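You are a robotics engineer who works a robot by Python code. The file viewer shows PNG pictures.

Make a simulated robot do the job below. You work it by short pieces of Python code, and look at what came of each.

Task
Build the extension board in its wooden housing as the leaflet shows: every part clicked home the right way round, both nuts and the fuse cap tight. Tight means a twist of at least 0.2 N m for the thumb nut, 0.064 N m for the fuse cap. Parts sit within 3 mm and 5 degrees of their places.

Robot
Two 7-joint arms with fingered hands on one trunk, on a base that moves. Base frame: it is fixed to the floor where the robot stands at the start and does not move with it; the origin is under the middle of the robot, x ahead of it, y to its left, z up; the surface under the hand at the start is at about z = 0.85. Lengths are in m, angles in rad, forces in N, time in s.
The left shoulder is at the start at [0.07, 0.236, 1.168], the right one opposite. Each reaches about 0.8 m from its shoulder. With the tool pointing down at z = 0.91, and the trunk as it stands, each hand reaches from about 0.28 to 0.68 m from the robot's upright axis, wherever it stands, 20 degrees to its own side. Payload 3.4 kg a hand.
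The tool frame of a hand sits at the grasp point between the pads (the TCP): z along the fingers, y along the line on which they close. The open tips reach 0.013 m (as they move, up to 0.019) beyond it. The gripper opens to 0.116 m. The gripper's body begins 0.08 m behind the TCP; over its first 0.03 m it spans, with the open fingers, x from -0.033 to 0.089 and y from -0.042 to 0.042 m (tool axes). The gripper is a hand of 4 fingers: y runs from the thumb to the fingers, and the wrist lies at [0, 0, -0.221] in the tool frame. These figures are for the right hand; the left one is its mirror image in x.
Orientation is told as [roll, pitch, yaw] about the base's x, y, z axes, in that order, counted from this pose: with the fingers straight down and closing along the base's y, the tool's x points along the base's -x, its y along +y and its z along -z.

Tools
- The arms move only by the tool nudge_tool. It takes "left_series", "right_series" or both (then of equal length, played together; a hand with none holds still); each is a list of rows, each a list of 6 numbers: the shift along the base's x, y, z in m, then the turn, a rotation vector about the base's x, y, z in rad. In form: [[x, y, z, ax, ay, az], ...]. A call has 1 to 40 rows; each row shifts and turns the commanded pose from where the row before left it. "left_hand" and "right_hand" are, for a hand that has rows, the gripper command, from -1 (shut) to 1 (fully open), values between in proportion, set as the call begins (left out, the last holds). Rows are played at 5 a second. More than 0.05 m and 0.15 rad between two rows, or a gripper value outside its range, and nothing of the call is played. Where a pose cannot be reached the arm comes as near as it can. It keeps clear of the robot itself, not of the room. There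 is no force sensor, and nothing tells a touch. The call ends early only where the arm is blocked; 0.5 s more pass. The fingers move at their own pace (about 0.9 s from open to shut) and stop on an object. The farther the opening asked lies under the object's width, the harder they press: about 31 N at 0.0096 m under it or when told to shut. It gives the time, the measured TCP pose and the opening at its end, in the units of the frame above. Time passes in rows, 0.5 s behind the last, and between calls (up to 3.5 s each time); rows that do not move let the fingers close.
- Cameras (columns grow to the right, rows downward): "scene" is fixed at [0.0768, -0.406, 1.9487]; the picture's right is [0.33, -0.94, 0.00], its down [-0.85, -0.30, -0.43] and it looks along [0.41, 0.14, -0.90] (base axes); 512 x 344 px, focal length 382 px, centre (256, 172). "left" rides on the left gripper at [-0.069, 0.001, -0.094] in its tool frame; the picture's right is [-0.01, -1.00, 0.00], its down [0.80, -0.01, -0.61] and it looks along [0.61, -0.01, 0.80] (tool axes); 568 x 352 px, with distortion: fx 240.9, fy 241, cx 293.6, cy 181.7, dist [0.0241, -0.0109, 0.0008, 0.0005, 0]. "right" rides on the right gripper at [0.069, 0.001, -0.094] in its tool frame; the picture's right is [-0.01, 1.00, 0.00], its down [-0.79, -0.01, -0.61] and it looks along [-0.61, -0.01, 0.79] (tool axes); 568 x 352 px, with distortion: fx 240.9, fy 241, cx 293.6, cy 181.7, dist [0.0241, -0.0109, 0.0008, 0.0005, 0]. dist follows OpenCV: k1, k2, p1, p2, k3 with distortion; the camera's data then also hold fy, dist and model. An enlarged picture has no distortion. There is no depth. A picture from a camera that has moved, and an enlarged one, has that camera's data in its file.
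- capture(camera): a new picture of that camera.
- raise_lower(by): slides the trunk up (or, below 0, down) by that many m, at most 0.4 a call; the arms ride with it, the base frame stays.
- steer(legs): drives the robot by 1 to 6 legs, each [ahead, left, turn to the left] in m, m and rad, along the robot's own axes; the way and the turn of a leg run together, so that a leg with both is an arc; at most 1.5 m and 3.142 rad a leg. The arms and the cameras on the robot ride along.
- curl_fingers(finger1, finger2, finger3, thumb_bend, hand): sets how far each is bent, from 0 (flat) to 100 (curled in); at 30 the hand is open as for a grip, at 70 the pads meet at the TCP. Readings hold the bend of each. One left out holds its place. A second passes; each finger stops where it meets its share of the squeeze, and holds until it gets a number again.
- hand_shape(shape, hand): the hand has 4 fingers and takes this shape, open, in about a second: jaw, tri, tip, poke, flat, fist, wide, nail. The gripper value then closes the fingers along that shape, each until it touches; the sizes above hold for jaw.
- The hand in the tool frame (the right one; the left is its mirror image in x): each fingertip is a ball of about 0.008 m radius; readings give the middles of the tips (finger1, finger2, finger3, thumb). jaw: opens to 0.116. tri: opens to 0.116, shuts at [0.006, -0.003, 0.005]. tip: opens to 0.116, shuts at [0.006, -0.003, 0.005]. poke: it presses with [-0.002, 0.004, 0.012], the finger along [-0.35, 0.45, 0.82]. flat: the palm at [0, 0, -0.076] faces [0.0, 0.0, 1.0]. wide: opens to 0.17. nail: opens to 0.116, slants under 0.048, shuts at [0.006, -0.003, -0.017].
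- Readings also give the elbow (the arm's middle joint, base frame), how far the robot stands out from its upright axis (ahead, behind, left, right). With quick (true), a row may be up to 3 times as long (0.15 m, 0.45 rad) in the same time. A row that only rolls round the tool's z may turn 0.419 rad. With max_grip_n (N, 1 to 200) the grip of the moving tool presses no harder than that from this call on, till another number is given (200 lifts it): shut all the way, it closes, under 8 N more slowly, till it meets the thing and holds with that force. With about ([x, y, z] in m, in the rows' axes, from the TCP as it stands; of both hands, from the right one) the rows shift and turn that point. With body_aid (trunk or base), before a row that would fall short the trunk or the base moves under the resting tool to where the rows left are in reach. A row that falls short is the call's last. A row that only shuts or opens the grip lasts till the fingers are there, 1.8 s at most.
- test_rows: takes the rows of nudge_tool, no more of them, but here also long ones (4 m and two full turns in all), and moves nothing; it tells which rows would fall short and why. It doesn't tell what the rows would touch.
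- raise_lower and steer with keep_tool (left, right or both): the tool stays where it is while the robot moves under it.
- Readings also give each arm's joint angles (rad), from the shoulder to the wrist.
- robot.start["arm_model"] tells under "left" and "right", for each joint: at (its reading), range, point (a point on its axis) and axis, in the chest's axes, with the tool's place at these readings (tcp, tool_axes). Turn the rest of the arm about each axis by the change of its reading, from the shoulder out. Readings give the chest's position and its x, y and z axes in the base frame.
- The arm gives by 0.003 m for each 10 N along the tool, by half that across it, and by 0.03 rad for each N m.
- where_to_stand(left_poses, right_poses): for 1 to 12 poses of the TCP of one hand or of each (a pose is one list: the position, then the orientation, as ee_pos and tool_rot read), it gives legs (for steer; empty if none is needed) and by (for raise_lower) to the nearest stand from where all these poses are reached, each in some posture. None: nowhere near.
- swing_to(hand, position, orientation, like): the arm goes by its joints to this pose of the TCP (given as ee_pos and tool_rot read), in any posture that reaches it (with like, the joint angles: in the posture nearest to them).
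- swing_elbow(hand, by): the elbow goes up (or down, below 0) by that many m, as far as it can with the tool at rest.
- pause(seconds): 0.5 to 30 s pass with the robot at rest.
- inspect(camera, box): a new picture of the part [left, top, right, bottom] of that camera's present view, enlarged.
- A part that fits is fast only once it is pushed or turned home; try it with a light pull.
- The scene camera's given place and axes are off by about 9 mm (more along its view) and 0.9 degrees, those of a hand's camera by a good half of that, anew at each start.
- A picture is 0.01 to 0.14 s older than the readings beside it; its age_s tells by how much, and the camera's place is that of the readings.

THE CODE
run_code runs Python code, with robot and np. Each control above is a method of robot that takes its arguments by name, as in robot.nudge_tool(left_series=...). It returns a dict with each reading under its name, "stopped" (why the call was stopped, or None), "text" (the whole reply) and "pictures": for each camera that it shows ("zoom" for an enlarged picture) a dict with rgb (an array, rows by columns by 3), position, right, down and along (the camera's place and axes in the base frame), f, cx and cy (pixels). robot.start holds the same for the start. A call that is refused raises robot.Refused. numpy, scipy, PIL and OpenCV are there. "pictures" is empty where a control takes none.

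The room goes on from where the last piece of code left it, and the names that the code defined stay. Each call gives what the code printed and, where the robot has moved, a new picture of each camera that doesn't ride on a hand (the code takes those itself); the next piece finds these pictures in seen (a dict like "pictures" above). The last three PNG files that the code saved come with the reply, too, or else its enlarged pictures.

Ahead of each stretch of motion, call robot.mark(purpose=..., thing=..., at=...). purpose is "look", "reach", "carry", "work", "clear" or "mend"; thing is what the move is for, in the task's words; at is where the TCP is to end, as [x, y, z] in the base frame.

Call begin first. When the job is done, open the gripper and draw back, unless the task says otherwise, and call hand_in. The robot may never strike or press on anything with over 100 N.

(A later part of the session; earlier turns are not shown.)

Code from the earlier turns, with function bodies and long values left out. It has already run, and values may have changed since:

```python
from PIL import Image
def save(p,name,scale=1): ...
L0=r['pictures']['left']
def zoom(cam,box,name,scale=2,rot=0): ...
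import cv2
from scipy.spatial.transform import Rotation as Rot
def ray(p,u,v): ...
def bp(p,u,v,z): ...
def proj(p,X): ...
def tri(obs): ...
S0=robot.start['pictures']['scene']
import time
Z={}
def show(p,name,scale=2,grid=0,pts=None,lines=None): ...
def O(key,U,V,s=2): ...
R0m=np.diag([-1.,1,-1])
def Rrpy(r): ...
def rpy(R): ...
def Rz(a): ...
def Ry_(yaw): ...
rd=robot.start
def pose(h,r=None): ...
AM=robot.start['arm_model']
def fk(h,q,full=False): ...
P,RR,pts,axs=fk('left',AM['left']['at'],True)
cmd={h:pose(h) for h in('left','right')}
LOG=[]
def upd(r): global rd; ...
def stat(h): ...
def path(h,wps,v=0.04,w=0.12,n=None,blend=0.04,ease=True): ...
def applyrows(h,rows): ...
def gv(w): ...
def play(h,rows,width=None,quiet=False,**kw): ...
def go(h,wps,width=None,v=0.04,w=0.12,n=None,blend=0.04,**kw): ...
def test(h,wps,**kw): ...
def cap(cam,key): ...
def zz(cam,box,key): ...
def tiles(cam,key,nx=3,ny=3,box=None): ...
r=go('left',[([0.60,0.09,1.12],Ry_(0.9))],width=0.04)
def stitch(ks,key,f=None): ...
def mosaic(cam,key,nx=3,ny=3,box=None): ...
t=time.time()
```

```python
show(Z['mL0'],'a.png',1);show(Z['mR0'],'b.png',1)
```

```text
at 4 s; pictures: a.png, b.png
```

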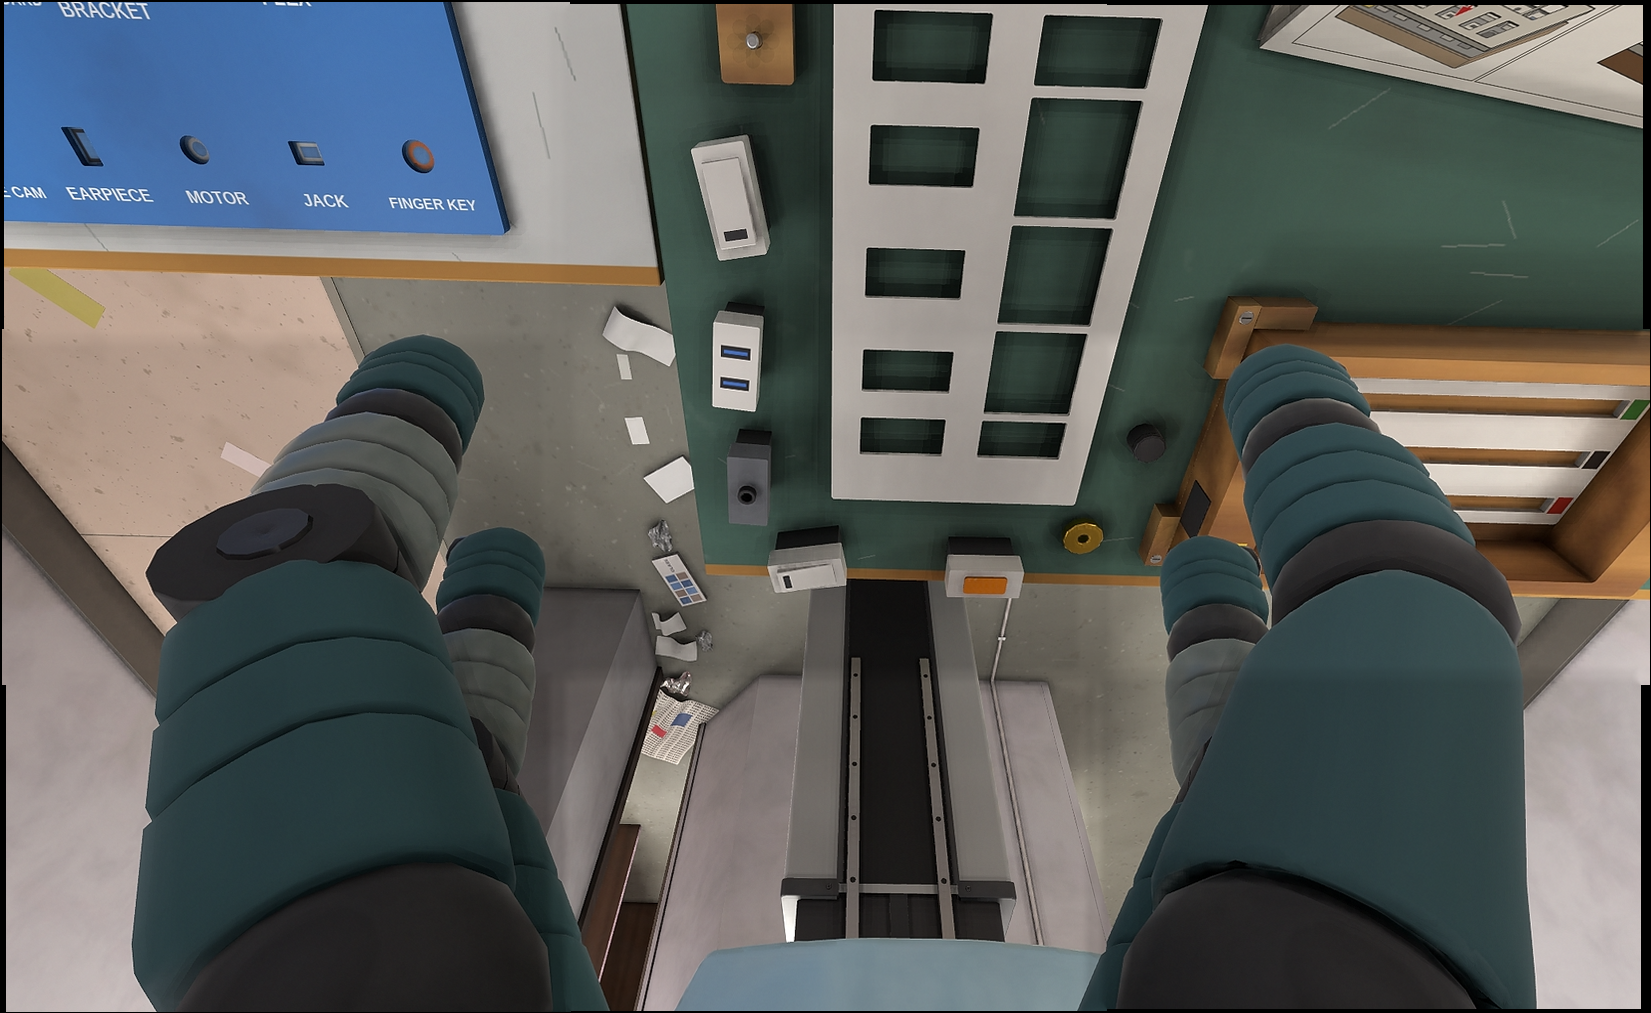

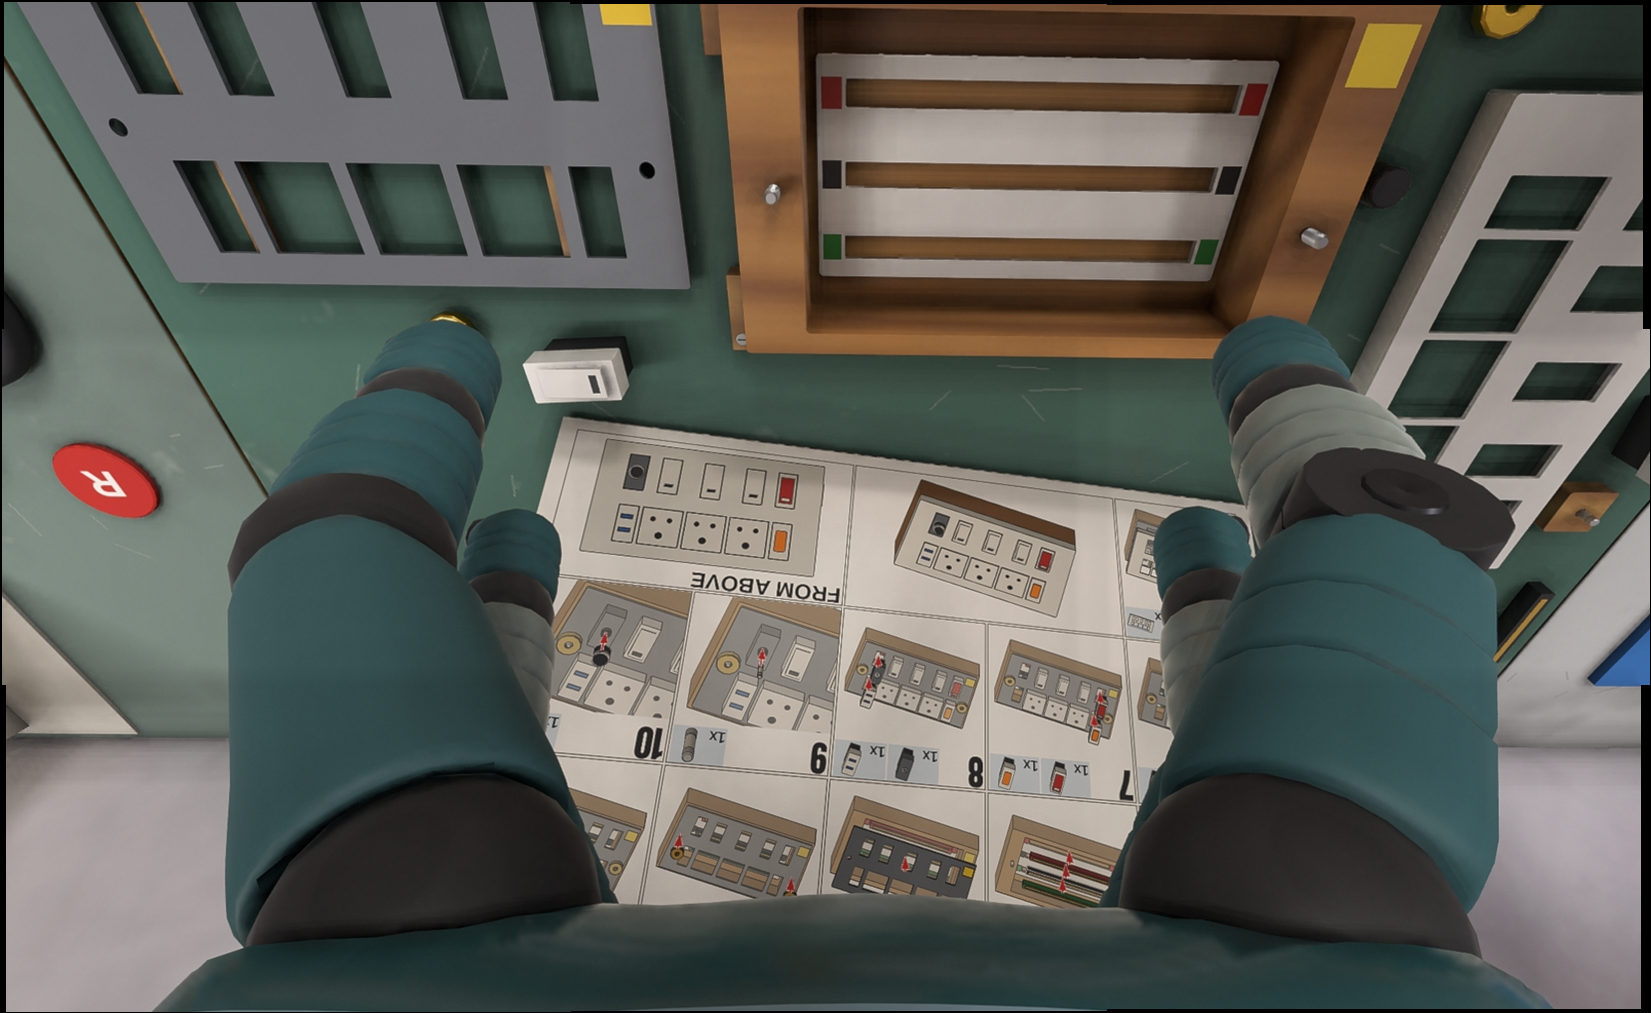

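```python
from scipy import ndimage as ndi
from scipy.optimize import least_squares
def samp(im,pts):
    return np.stack([ndi.map_coordinates(im[...,c],[pts[...,1],pts[...,0]],order=1,mode='nearest') for c in range(3)],-1)
def fimg(key):
    p=Z[key]
    if 'fim' not in p: p['fim']=cv2.GaussianBlur(p['rgb'].astype(np.float32),(0,0),0.8)
    return p['fim']
def edge(key,a,b,r=4,n=15,m=0.15,ret=False):
    im=fimg(key);a=np.array(a,float);b=np.array(b,float);d=(b-a)/np.linalg.norm(b-a);nn=np.array([-d[1],d[0]])
    ts=np.linspace(m,1-m,n);s=np.arange(-r,r+.01,.25)
    base=a+ts[:,None]*(b-a);pr=samp(im,base[:,None,:]+s[None,:,None]*nn)
    g=np.linalg.norm(np.gradient(pr,axis=1),axis=-1);g=ndi.gaussian_filter1d(g,1.5,axis=1)
    off=[]
    for gi in g:
        k=np.argmax(gi);w=np.clip(gi-0.6*gi[k],0,None);w[np.abs(np.arange(len(s))-k)>8]=0;off.append((w*s).sum()/max(w.sum(),1e-9))
    off=np.array(off);w=np.ones(n)
    for _ in range(5):
        c=np.polyfit(ts,off,1,w=w);e=off-np.polyval(c,ts);w=1/(1+(e/0.5)**2)
    A,B=a+nn*c[1],b+nn*(c[0]+c[1])
    return (A,B,np.median(np.abs(e)),np.median(g.max(1))) if ret else (A,B)
def isect(l1,l2):
    h=lambda p:np.r_[p,1];x=np.cross(np.cross(h(l1[0]),h(l1[1])),np.cross(h(l2[0]),h(l2[1])));return x[:2]/x[2]
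def quad(key,c,r=4):
    c=np.array(c,float)
    for rr in(r,2):
        L=[edge(key,c[i],c[(i+1)%4],rr) for i in range(4)];c=np.array([isect(L[i-1],L[i]) for i in range(4)])
    return c
def blob(key,u,v,r=25):
    im=fimg(key);u=int(round(u));v=int(round(v));x0,y0=max(u-r,0),max(v-r,0);w=im[y0:v+r+1,x0:u+r+1]
    c=np.median(im[v-1:v+2,u-1:u+2].reshape(-1,3),0);d=np.linalg.norm(w-c,axis=-1)
    th=cv2.threshold(np.clip(d,0,255).astype(np.uint8),0,255,cv2.THRESH_OTSU)[0]
    for t in (th,th*.7,th*.5,th*.35):
        lab,_=ndi.label(d<t);m=lab==lab[v-y0,u-x0]
        if not(m[0].any() or m[-1].any() or m[:,0].any() or m[:,-1].any()): break
    else: return np.array([u,v],float)
    m=ndi.binary_fill_holes(m);yy,xx=np.nonzero(m);return np.array([xx.mean()+x0,yy.mean()+y0])
OBS=[]  # (name,key,u,v,sigma px)
def addq(name,key,c,r=4,s=0.7):
    q=quad(key,c,r);d=np.abs(q-np.array(c)).max()
    if d>5: print('big shift',name,key,d)
    for i in range(4): OBS.append((f'{name}.{i}',key,*q[i],s))
def addb(name,key,u,v,r=25,s=0.7):
    q=blob(key,u,v,r)
    if np.linalg.norm(q-[u,v])>4: print('big shift',name,key,q-[u,v])
    OBS.append((name,key,*q,s))
def addp(name,key,u,v,s=1.5): OBS.append((name,key,u,v,s))
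Q={'mL0':dict(cs0=[(876,11),(992,14),(986,83),(873,80)],cs1=[(871,125),(979,128),(974,187),(869,184)],cs2=[(867,248),(965,251),(961,298),(865,296)],cs3=[(863,350),(953,352),(949,392),(862,389)],cs4=[(861,419),(945,421),(942,455),(860,453)],cb0=[(1046,15),(1161,18),(1146,88),(1034,85)],cb1=[(1032,98),(1142,101),(1116,219),(1013,216)],cb2=[(1013,226),(1112,229),(1090,326),(998,323)],cb3=[(997,331),(1088,334),(1070,415),(984,412)],cb4=[(982,422),(1065,424),(1058,459),(977,457)]),
'mS1':dict(cs0=[(451,380),(507,398),(492,426),(435,406)],cs1=[(426,427),(486,445),(470,473),(410,455)],cs2=[(393,489),(454,509),(438,538),(377,518)],cs3=[(360,553),(421,573),(406,603),(344,582)],cs4=[(333,605),(395,625),(379,656),(316,634)],cb0=[(537,408),(596,428),(583,455),(523,435)],cb1=[(521,440),(581,460),(552,517),(491,496)],cb2=[(490,502),(551,523),(522,583),(460,562)],cb3=[(457,569),(520,590),(490,652),(427,630)],cb4=[(425,637),(488,659),(474,689),(410,667)],
 pb1=[(1156,859),(1220,881),(1204,943),(1138,921)],pb2=[(1235,886),(1302,908),(1287,972),(1219,948)],pb3=[(1315,914),(1383,937),(1370,1001),(1301,977)],pb4=[(1396,942),(1429,953),(1416,1018),(1383,1006)]),
'mL1':dict(cs0=[(909,303),(956,370),(920,392),(872,327)],cs1=[(848,347),(896,407),(861,430),(814,370)],cs2=[(776,398),(826,453),(795,474),(745,420)],cs3=[(709,445),(760,497),(734,515),(682,463)],cb2=[(862,465),(906,516),(848,551),(805,503)],cb1=[(934,425),(975,480),(911,513),(870,463)],cb3=[(799,508),(841,553),(790,585),(747,541)]),
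'mR0':dict(cb4=[(1582,230),(1485,229),(1511,176),(1610,177)],cb3=[(1519,333),(1430,332),(1479,239),(1572,240)],cs2=[(1596,401),(1512,400),(1534,363),(1621,364)],
 pb1=[(570,256),(481,255),(457,165),(552,166)],pb2=[(468,255),(381,254),(345,163),(440,164)],pb3=[(364,254),(278,253),(234,161),(329,162)],pb4=[(260,252),(220,251),(173,160),(216,161)])}
for k,d in Q.items():
    for n,c in d.items(): addq(n,k,c)
for n,o in dict(gL=dict(mR0=(1206,251),mS1=(678,705)),kL=dict(mR0=(1228,180),mS1=(660,751)),rL=dict(mR0=(1253,99),mS1=(639,797)),
 gR=dict(mR0=(832,246),mL0=(1635,409),mL1=(1021,784)),kR=dict(mR0=(831,174),mL0=(1596,460),mL1=(991,796)),rR=dict(mR0=(831,92),mL0=(1558,505),mS1=(918,896),mL1=(959,807)),
 yel=dict(mR0=(1383,56),mS1=(582,793),mL1=(796,733)),holeR=dict(mR0=(118,127),mS1=(1438,1050)),
 sA0=dict(mL1=(1165,189),mS1=(541,235)),sA1=dict(mL1=(1143,145),mS1=(511,227)),sA2=dict(mL1=(1114,189),mS1=(513,249)),
 sB0=dict(mL1=(1399,213),mS1=(674,177)),sB1=dict(mL1=(1401,162),mS1=(649,163)),sB2=dict(mL1=(1357,199),mS1=(644,185)),
 sC0=dict(mL1=(1183,343),mS1=(624,287)),sC1=dict(mL1=(1144,374),mS1=(617,314)),sC2=dict(mL1=(1177,384),mS1=(643,307)),
 swA=dict(mL1=(707,321),mS1=(313,436),mL0=(736,235)),swB=dict(mS1=(188,713),mL0=(788,581)),swC=dict(mS1=(1170,760),mR0=(594,384)),
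 org=dict(mS1=(365,777),mL0=(985,585))).items():
    for k,(u,v) in o.items(): addb(n,k,u,v,50 if n in('yel','org') else 25)
for n,o in dict(scrBL=dict(mL0=(1246,317),mL1=(921,615)),scrFL=dict(mL0=(1156,559),mS1=(539,839),mL1=(754,700)),scrBR=dict(mR0=(741,340),mL1=(1094,795)),
 nutL=dict(mL0=(1083,538),mS1=(478,799),mL1=(724,656)),fuse=dict(mL0=(754,42),mS1=(377,368),mL1=(832,239),mR0=(1596,520)),leafBL=dict(mL0=(1259,47),mS1=(657,467),mL1=(1039,505)),leafBR=dict(mS1=(1231,741),mR0=(564,417)),
 studL=dict(mR0=(1321,241),mS1=(626,693),mL1=(868,716)),studR=dict(mR0=(771,198),mL1=(1012,858)),capT=dict(mL0=(1149,447),mS1=(552,709),mL1=(813,637),mR0=(1391,188)),
 hFRi=dict(mR0=(798,8),mS1=(923,936)),hFLi=dict(mR0=(1356,17),mS1=(601,820)),key=dict(mL0=(418,156),mS1=(151,368)),fh=dict(mL0=(747,497),mS1=(207,613))).items():
    for k,(u,v) in o.items(): addp(n,k,u,v)
CAL={c:np.zeros(6) for c in('scene','left','right')}; VN={}
def corr(p,cal=None,vn=None):
    """camera with mount correction (in its own axes)"""
    c=CAL[p['cam']] if cal is None else cal
    A=np.array([p['right'],p['down'],p['along']]).T;U,_,Vt=np.linalg.svd(A);A=U@Vt
    pos=np.array(p['position'])+A@c[:3];A=A@Rot.from_rotvec(c[3:]).as_matrix()
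    if vn is not None: pos=pos+vn[:3];A=Rot.from_rotvec(vn[3:]).as_matrix()@A
    q=dict(p);q.update(position=pos,right=A[:,0],down=A[:,1],along=A[:,2]);return q
def C(key): return corr(Z[key],vn=VN.get(key))
PT={}
def BA(sp=0.0005,sr=0.0012,verbose=True):
    from collections import Counter
    cnt=Counter(o[0] for o in OBS);obs=[o for o in OBS if cnt[o[0]]>1]
    names=sorted({o[0] for o in obs});keys=sorted({o[1] for o in obs});hk=[k for k in keys if Z[k]['cam']!='scene']
    cams=['scene','left','right'];ni={n:i for i,n in enumerate(names)}
    X0=np.array([PT[n] if n in PT else tri([(C(o[1]),o[2],o[3]) for o in obs if o[0]==n])[0] for n in names])
    by={k:(np.array([ni[o[0]] for o in obs if o[1]==k]),np.array([o[2:4] for o in obs if o[1]==k]),np.array([o[4] for o in obs if o[1]==k])) for k in keys}
    x0=np.r_[np.concatenate([CAL[c] for c in cams]),np.concatenate([VN.get(k,np.zeros(6)) for k in hk]),X0.ravel()];o=18+6*len(hk)
    sc=np.r_[[.006,.006,.012,.01,.01,.01],[.003,.003,.005,.006,.006,.006]*2,([sp]*3+[sr]*3)*len(hk)]
    def rs(x,split=False):
        X=x[o:].reshape(-1,3);out=[]
        for k in keys:
            ci=cams.index(Z[k]['cam']);vn=x[18+6*hk.index(k):][:6] if k in hk else None
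            i,uv,s=by[k];e=(proj(corr(Z[k],x[6*ci:6*ci+6],vn),X[i])-uv)/s[:,None]
            out.append(e)
        if split: return out
        e=np.concatenate(out);n=np.linalg.norm(e,axis=1,keepdims=True)+1e-9
        e=e*np.sqrt(np.log1p((n/2)**2))*2/n
        return np.r_[e.ravel(),x[:o]/sc]
    r=least_squares(rs,x0,x_scale=1e-3,max_nfev=25);x=r.x
    cov=np.linalg.inv(r.jac.T@r.jac);sd=np.sqrt(np.diag(cov))
    for i,c in enumerate(cams):
        CAL[c]=x[6*i:6*i+6].copy();print(c,np.round(CAL[c]*1000,1),'+-',np.round(sd[6*i:6*i+6]*1000,1))
    for i,k in enumerate(hk): VN[k]=x[18+6*i:24+6*i].copy()
    for n in names: PT[n]=x[o:].reshape(-1,3)[ni[n]].copy()
    for k,e in zip(keys,rs(x,True)):
        n=np.linalg.norm(e,axis=1)
        if verbose: print(k,len(n),'med',np.round(np.median(n),2),np.round(VN.get(k,np.zeros(6))*1000,1),[(names[by[k][0][j]],round(float(n[j]),1)) for j in np.nonzero(n>3)[0]])
BA()
for n in sorted(PT):
    if '.' not in n or n.endswith('.0') or n.endswith('.2'): print(n,PT[n])
```

```text
big shift cb2 mS1 6.334514682547933
big shift cb4 mR0 5.417888325566764
big shift cb3 mR0 5.883056783459779
scene [ 4.6 -3.4  2.7  4.2  6.8  8.5] +- [3.9 3.4 5.9 2.9 3.5 3.5]
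left [ 0.  -1.6  5.1 -1.  -9.9 -0.9] +- [1.2 2.1 2.3 2.5 3.  3.1]
right [-0.   2.5 -2.4 -0.2 -2.  -4. ] +- [2.5 2.2 2.9 4.  3.3 3.5]
mL0 54 med 0.44 [-0.1 -0.1 -0.3  0.4 -0.3 -0.5] [('cb4.3', 4.9)]
mL1 51 med 0.29 [-0.   0.1  0.3 -0.3  0.2  0.3] []
mR0 45 med 0.2 [ 0.  -0.   0.1 -0.2 -0.   0.1] [('cb3.3', 7.8)]
mS1 86 med 0.28 [0. 0. 0. 0. 0. 0.] [('cb2.0', 10.6), ('cb2.1', 4.0)]
capT [ 0.386  -0.1248  0.8586]
cb0.0 [ 0.5831 -0.0319  0.8611]
cb0.2 [ 0.559  -0.0775  0.8622]
cb1.0 [ 0.5554 -0.0314  0.8612]
cb1.2 [ 0.5083 -0.0763  0.8615]
cb2.0 [ 0.5057 -0.0299  0.8631]
cb2.2 [ 0.4581 -0.0753  0.861 ]
cb3.0 [ 0.4547 -0.0292  0.8617]
cb3.2 [ 0.4081 -0.0744  0.8611]
cb4.0 [ 0.4041 -0.0282  0.8619]
cb4.2 [ 0.3804 -0.0738  0.861 ]
cs0.0 [0.5844 0.0344 0.8609]
cs0.2 [ 0.5603 -0.0111  0.8617]
cs1.0 [0.5451 0.0352 0.861 ]
cs1.2 [ 0.5212 -0.0103  0.8614]
cs2.0 [0.4947 0.0363 0.861 ]
cs2.2 [ 0.4714 -0.0095  0.8611]
cs3.0 [0.4444 0.0372 0.8608]
cs3.2 [ 0.4211 -0.0083  0.8607]
cs4.0 [0.4052 0.0381 0.8607]
cs4.2 [ 0.382  -0.0076  0.8605]
fh [0.3675 0.1006 0.8843]
fuse [0.574  0.0822 0.8664]
gL [ 0.4153 -0.1991  0.8542]
gR [ 0.4112 -0.3838  0.8559]
hFLi [ 0.3207 -0.1888  0.8943]
hFRi [ 0.3168 -0.3926  0.891 ]
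holeR [ 0.3571 -0.6975  0.8593]
kL [ 0.3829 -0.1985  0.8543]
kR [ 0.3789 -0.3831  0.856 ]
key [0.5303 0.2388 0.8511]
leafBL [ 0.5723 -0.1246  0.8507]
leafBR [ 0.5049 -0.5403  0.8543]
nutL [ 0.317  -0.1029  0.8542]
org [ 0.3002 -0.0393  0.8807]
pb1.0 [ 0.4183 -0.5174  0.8451]
pb1.2 [ 0.373  -0.5536  0.8591]
pb2.0 [ 0.4132 -0.5621  0.859 ]
pb2.2 [ 0.372  -0.6037  0.8592]
pb3.0 [ 0.4123 -0.6122  0.8591]
pb3.2 [ 0.3709 -0.6538  0.8594]
pb4.0 [ 0.4103 -0.6622  0.8616]
pb4.2 [ 0.3704 -0.6814  0.8595]
rL [ 0.3506 -0.1978  0.8543]
rR [ 0.3466 -0.3824  0.8561]
sA0 [0.7042 0.0122 0.8807]
sA1 [0.7038 0.0342 0.8806]
sA2 [0.6869 0.0258 0.8805]
sB0 [ 0.7809 -0.0603  0.8808]
sB1 [ 0.7867 -0.039   0.881 ]
sB2 [ 0.768  -0.0424  0.8808]
sC0 [ 0.6824 -0.0599  0.8806]
sC1 [ 0.6607 -0.0633  0.8806]
sC2 [ 0.6712 -0.079   0.8806]
scrBL [ 0.4623 -0.1528  0.8601]
scrBR [ 0.4566 -0.4324  0.8602]
scrFL [ 0.3046 -0.1502  0.8596]
studL [ 0.3974 -0.1754  0.9025]
studR [ 0.3786 -0.4063  0.9038]
swA [0.506  0.0933 0.8835]
swB [0.304  0.082  0.8832]
swC [ 0.4684 -0.5048  0.8871]
yel [ 0.3328 -0.1712  0.8903]
at 4 s; pictures: none, as the robot has not moved
```

```python
def ortho(key,x0,x1,y0,y1,z,res=0.0005,cam=None):
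    p=cam or C(key);xs=np.arange(x1,x0,-res);ys=np.arange(y1,y0,-res)
    G=np.stack([*np.meshgrid(xs,ys,indexing='ij'),np.full((len(xs),len(ys)),z)],-1)
    uv=proj(p,G.reshape(-1,3)).reshape(len(xs),len(ys),2).astype(np.float32)
    return cv2.remap(p['rgb'],uv[...,0],uv[...,1],cv2.INTER_CUBIC)
def grid(im,x0,x1,y0,y1,res,step=0.01):
    im=im.copy();ov=im.copy()
    for x in np.arange(np.ceil(x0/step),np.floor(x1/step)+1)*step:
        r=int(round((x1-x)/res));cv2.line(ov,(0,r),(im.shape[1],r),(0,255,255),1);cv2.putText(im,f'{x:.3f}',(0,r-2),0,0.4,(255,255,0),1)
    for y in np.arange(np.ceil(y0/step),np.floor(y1/step)+1)*step:
        c=int(round((y1-y)/res));cv2.line(ov,(c,0),(c,im.shape[0]),(0,255,255),1);cv2.putText(im,f'{y*1000:.0f}',(c+2,12),0,0.4,(255,255,0),1)
    return cv2.addWeighted(im,0.75,ov,0.25,0)
def og(key,x0,x1,y0,y1,z,res=0.0005,step=0.02,cam=None): return grid(ortho(key,x0,x1,y0,y1,z,res,cam),x0,x1,y0,y1,res,step)
def sv(im,n): Image.fromarray(im).save(n)
sv(og('mL1',0.52,0.86,-0.62,0.18,0.846,0.0005,0.04),'a.png')
def wall(key,x,y0=-0.45,y1=0.0,z0=0.9,z1=1.12,res=0.002):
    p=C(key);zs=np.arange(z1,z0,-res);ys=np.arange(y1,y0,-res);Zg,Y=np.meshgrid(zs,ys,indexing='ij')
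    uv=proj(p,np.stack([np.full_like(Y,x),Y,Zg],-1).reshape(-1,3)).reshape(*Y.shape,2).astype(np.float32)
    return cv2.remap(cv2.GaussianBlur(p['rgb'],(0,0),2),uv[...,0],uv[...,1],cv2.INTER_LINEAR)
ims=[np.vstack([wall(k,x,-0.6,0.15,0.8,1.15) for k in('mL1','mS1')]) for x in(0.82,0.85,0.9)]
sv(cv2.resize(np.clip((np.hstack(ims).astype(float)-90)*2.2,0,255).astype(np.uint8),None,fx=1.4,fy=1.4),'b.png')
for k,u,v in[('mL1',1455,10),('mL1',1596,750),('mS1',467,84),('mS1',1630,430),('mS1',108,733),('mS1',1477,1240),('mR0',150,738),('mR0',1600,748)]: print(k,bp(C(k),u,v,0.846))
for z in(0.858,0.862):
  for u,v in[(1462,266),(1510,490),(1527,606),(1553,732),(938,87)]: print(z,bp(C('mL1'),u,v,z))
  for u,v in[(491,109),(398,282)]: print(z,'S',bp(C('mS1'),u,v,z))
print(tri([(C('mL1'),1606,794),(C('mS1'),751,115)]))
print(tri([(C('mL1'),938,87),(C('mS1'),398,282),(C('mR0'),1546,597)]))
```

```text
mL1 [ 0.8336 -0.0108  0.846 ]
mL1 [ 0.8216 -0.6522  0.846 ]
mS1 [0.8341 0.132  0.846 ]
mS1 [ 0.8173 -0.7529  0.846 ]
mS1 [0.283  0.1408 0.846 ]
mS1 [ 0.2635 -0.7408  0.846 ]
mR0 [ 0.8172 -0.9817  0.846 ]
mR0 [0.8373 0.2707 0.846 ]
0.858 [ 0.8089 -0.1199  0.858 ]
0.858 [ 0.8045 -0.2855  0.858 ]
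0.858 [ 0.7971 -0.4026  0.858 ]
0.858 [ 0.7911 -0.5764  0.858 ]
0.858 [0.6482 0.1013 0.858 ]
0.858 S [0.8101 0.0996 0.858 ]
0.858 S [0.6475 0.1017 0.858 ]
0.862 [ 0.807  -0.1168  0.862 ]
0.862 [ 0.8027 -0.2806  0.862 ]
0.862 [ 0.7953 -0.3963  0.862 ]
0.862 [ 0.7894 -0.5682  0.862 ]
0.862 [0.6481 0.1018 0.862 ]
0.862 S [0.8074 0.0977 0.862 ]
0.862 S [0.6454 0.0998 0.862 ]
(array([ 0.7033, -0.1546,  1.086 ]), [7.598901664838964e-06, 7.5989016650065355e-06])
(array([0.6475, 0.1018, 0.8577]), [0.000868090764879203, 0.0001237615708448304, 0.0009283605986778668])
at 4 s; pictures: a.png, b.png
```

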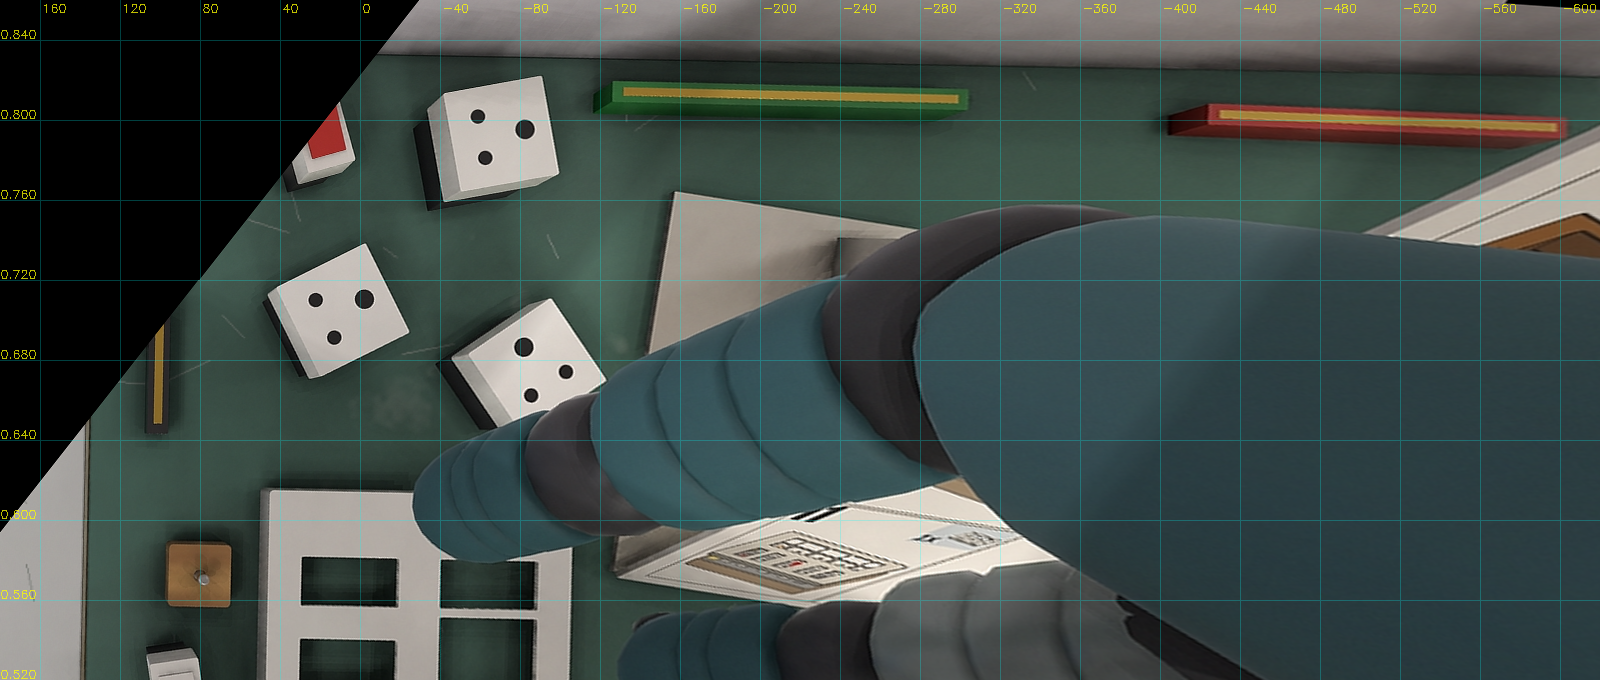

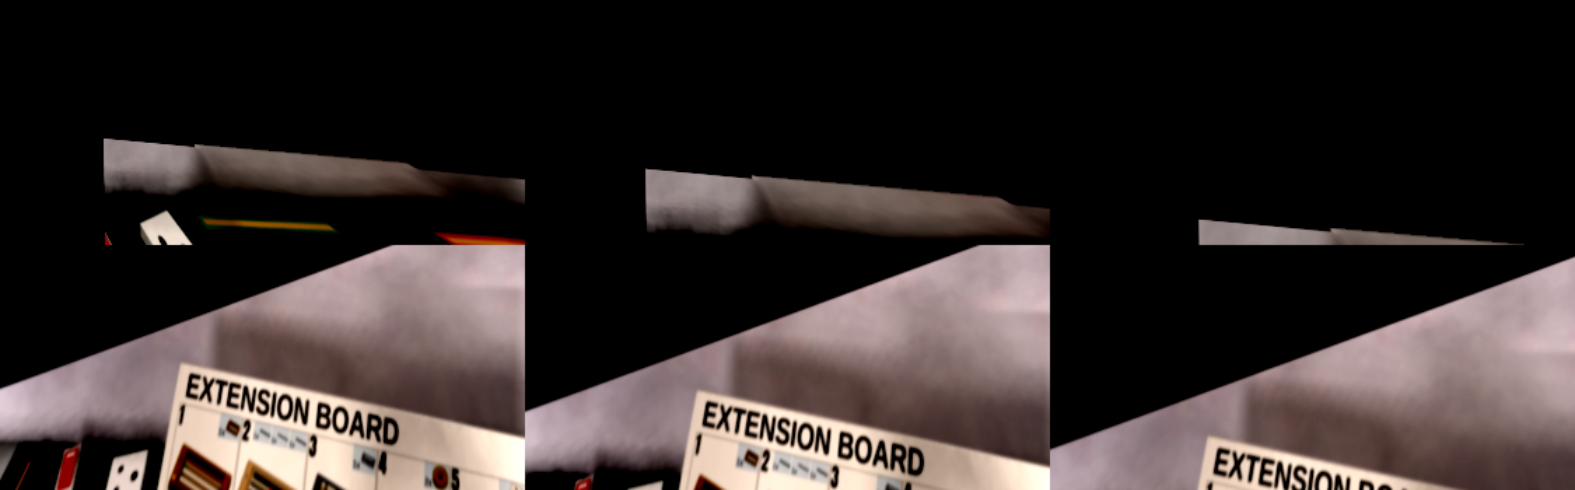

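```python
zz('left',[400,0,568,270],'wL');zz('scene',[130,0,400,180],'wS');zz('right',[0,220,200,352],'wR1');zz('right',[440,200,568,352],'wR2');cap('scene','S1');cap('right','R1')
def enh(im,lo=None,hi=None):
    g=cv2.GaussianBlur(im,(0,0),1.2).astype(float).mean(-1);b=cv2.GaussianBlur(g,(0,0),25)
    return np.clip(128+(g/b-1)*900,0,255).astype(np.uint8)
sv(cv2.resize(np.vstack([Z['wL']['rgb'],np.dstack([enh(Z['wL']['rgb'])]*3)]),None,fx=1.7,fy=1.7),'a.png')
sv(cv2.resize(np.vstack([Z['S1']['rgb'],np.dstack([enh(Z['S1']['rgb'])]*3)]),None,fx=2,fy=2),'b.png')
sv(cv2.resize(np.vstack([np.hstack([Z['wR1']['rgb'],Z['wR2']['rgb']]),np.dstack([np.hstack([enh(Z['wR1']['rgb']),enh(Z['wR2']['rgb'])])]*3)]),None,fx=1.4,fy=1.4),'c.png')
```

```text
at 4 s; pictures: a.png, b.png, c.png
```

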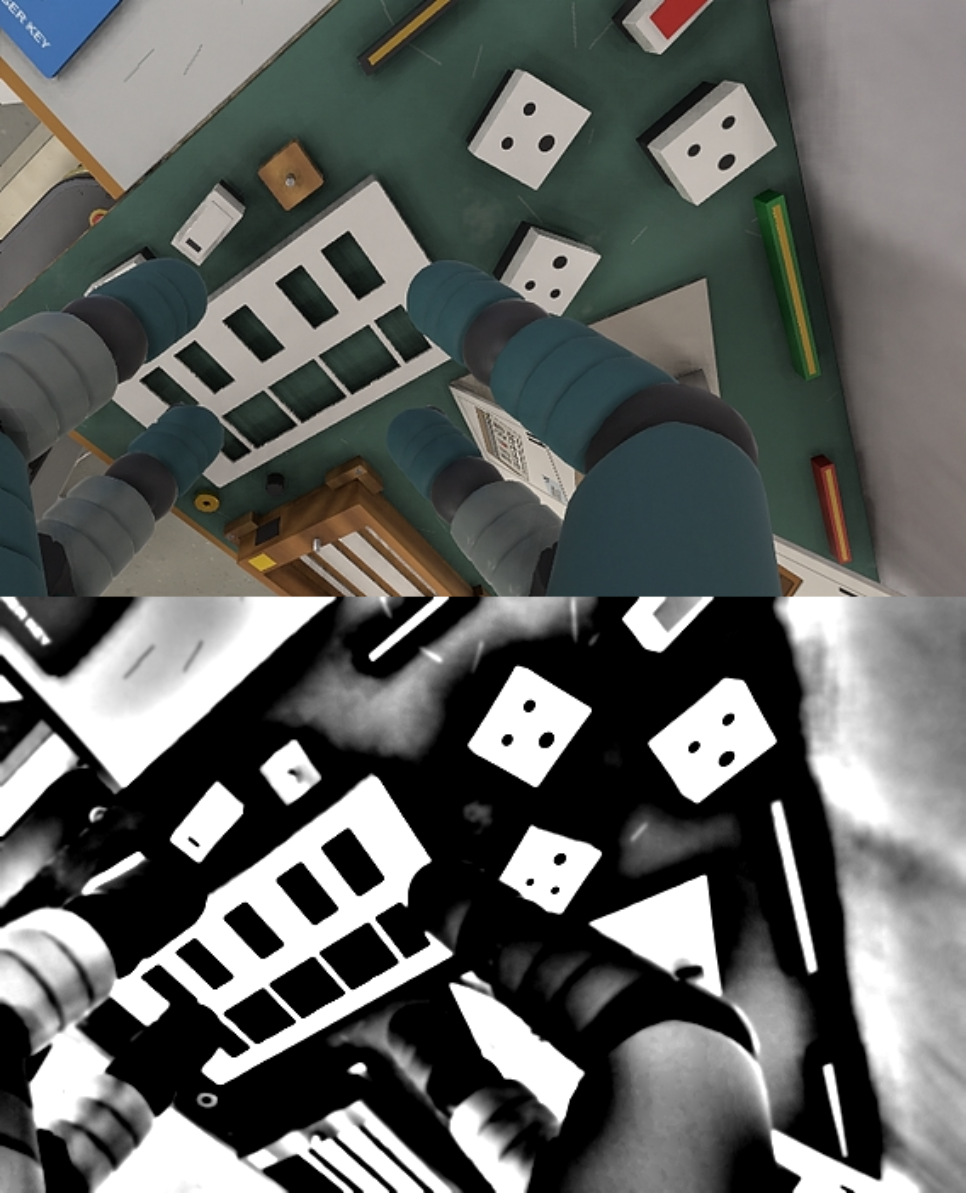

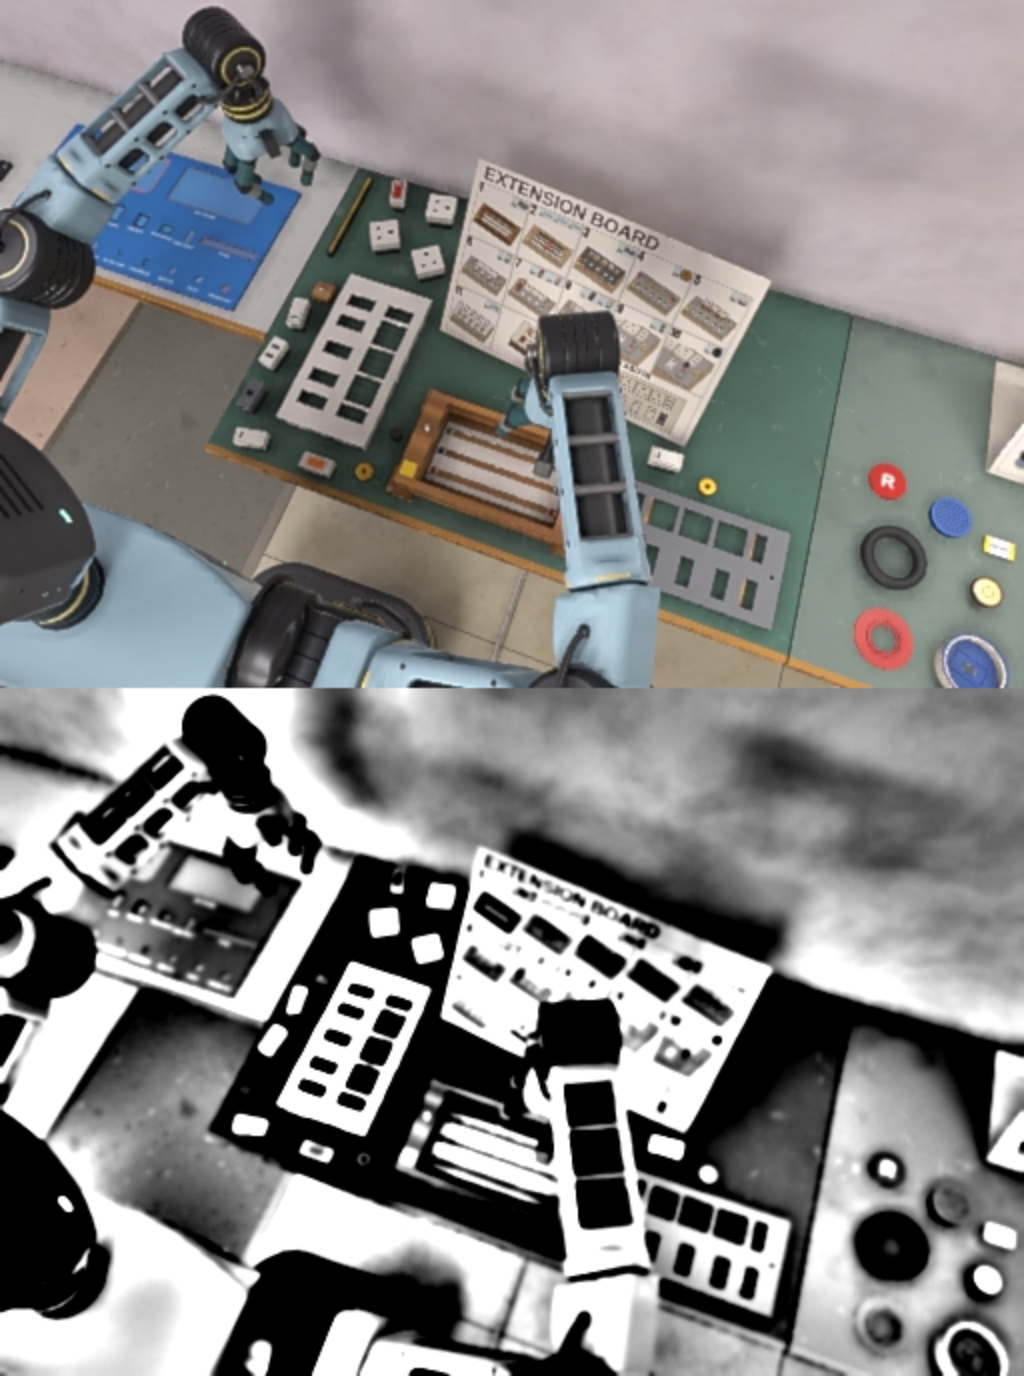

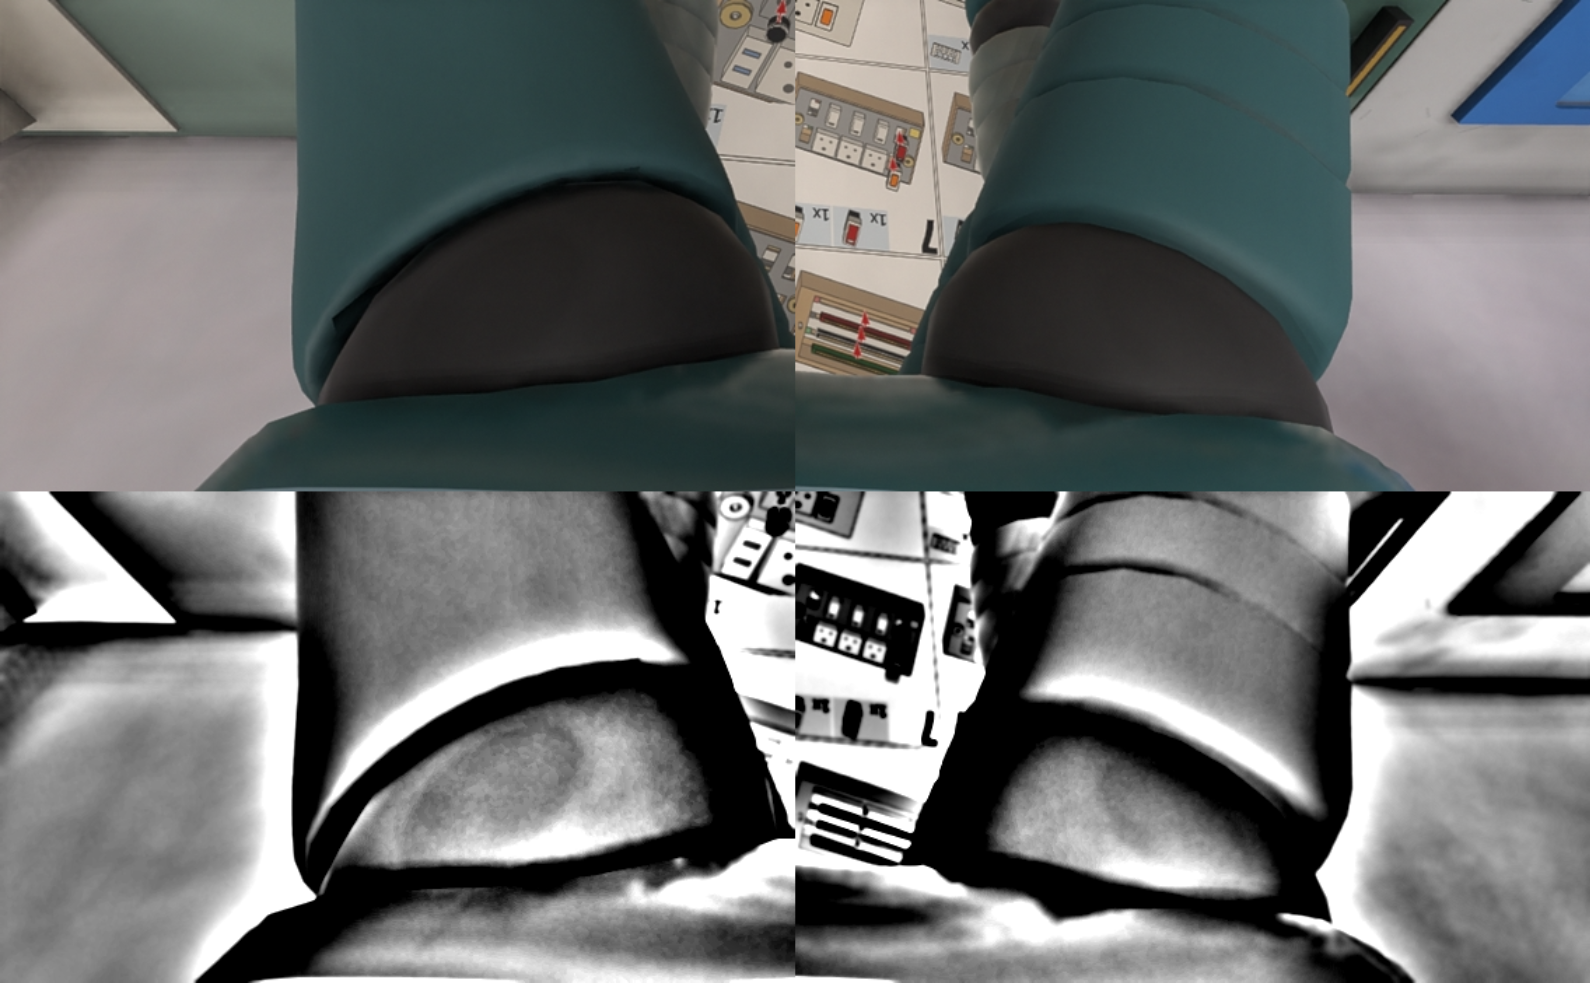

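```python
def toolcam(p,h,cal=True):
    """camera expressed in the tool frame of hand h at the time of the picture"""
    q=corr(p) if cal else dict(p);P,R=pose(h,p['rd']);q=dict(q)
    q['position']=R.T@(q['position']-P)
    for k in('right','down','along'): q[k]=R.T@q[k]
    return q
def planeview(q,axis,val,a0,a1,b0,b1,res=0.0002):
    # tool-frame plane x=val ; columns y, rows z
    ys=np.arange(a0,a1,res);zs=np.arange(b0,b1,res);Zg,Y=np.meshgrid(zs,ys,indexing='ij')
    X=np.stack([np.full_like(Y,val),Y,Zg],-1) if axis=='x' else np.stack([Y,np.full_like(Y,val),Zg],-1)
    uv=proj(q,X.reshape(-1,3)).reshape(*Y.shape,2).astype(np.float32);im=cv2.remap(q['rgb'],uv[...,0],uv[...,1],cv2.INTER_CUBIC);ov=im.copy()
    for a in np.arange(np.ceil(a0*100),a1*100)/100:
        c=int(round((a-a0)/res));cv2.line(ov,(c,0),(c,im.shape[0]),(255,255,0),1);cv2.putText(im,f'{a*1000:.0f}',(c+2,12),0,0.4,(255,255,0),1)
    for b in np.arange(np.ceil(b0*100),b1*100)/100:
        c=int(round((b-b0)/res));cv2.line(ov,(0,c),(im.shape[1],c),(255,255,0),1);cv2.putText(im,f'{b*1000:.0f}',(0,c-2),0,0.4,(255,255,0),1)
    return cv2.addWeighted(im,0.7,ov,0.3,0)
sv(np.vstack([planeview(toolcam(Z[k],'left'),'x',0.019,-0.1,0.1,-0.1,0.025) for k in('mL1','mL0')]),'a.png')
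sv(np.vstack([planeview(toolcam(Z[k],'left'),'x',-0.019,-0.1,0.1,-0.1,0.025) for k in('mL1','mL0')]),'b.png')
zz('scene',[75,0,175,105],'hS1')
P,R=pose('left');ln=[[P+R@np.array([0,0,z]) for z in(0,-0.28)]]
for z,r_ in((-0.08,0.042),(-0.12,0.042),(-0.165,0.04),(-0.221,0.05)):
    ln.append([P+R@np.array([r_*np.cos(a),r_*np.sin(a),z]) for a in np.linspace(0,6.283,30)])
show(C('hS1'),'c.png',3,pts=[P+R@np.array(t) for t in rd['left_fingertips']],lines=ln)
```

```text
at 4 s; pictures: a.png, b.png, c.png
```

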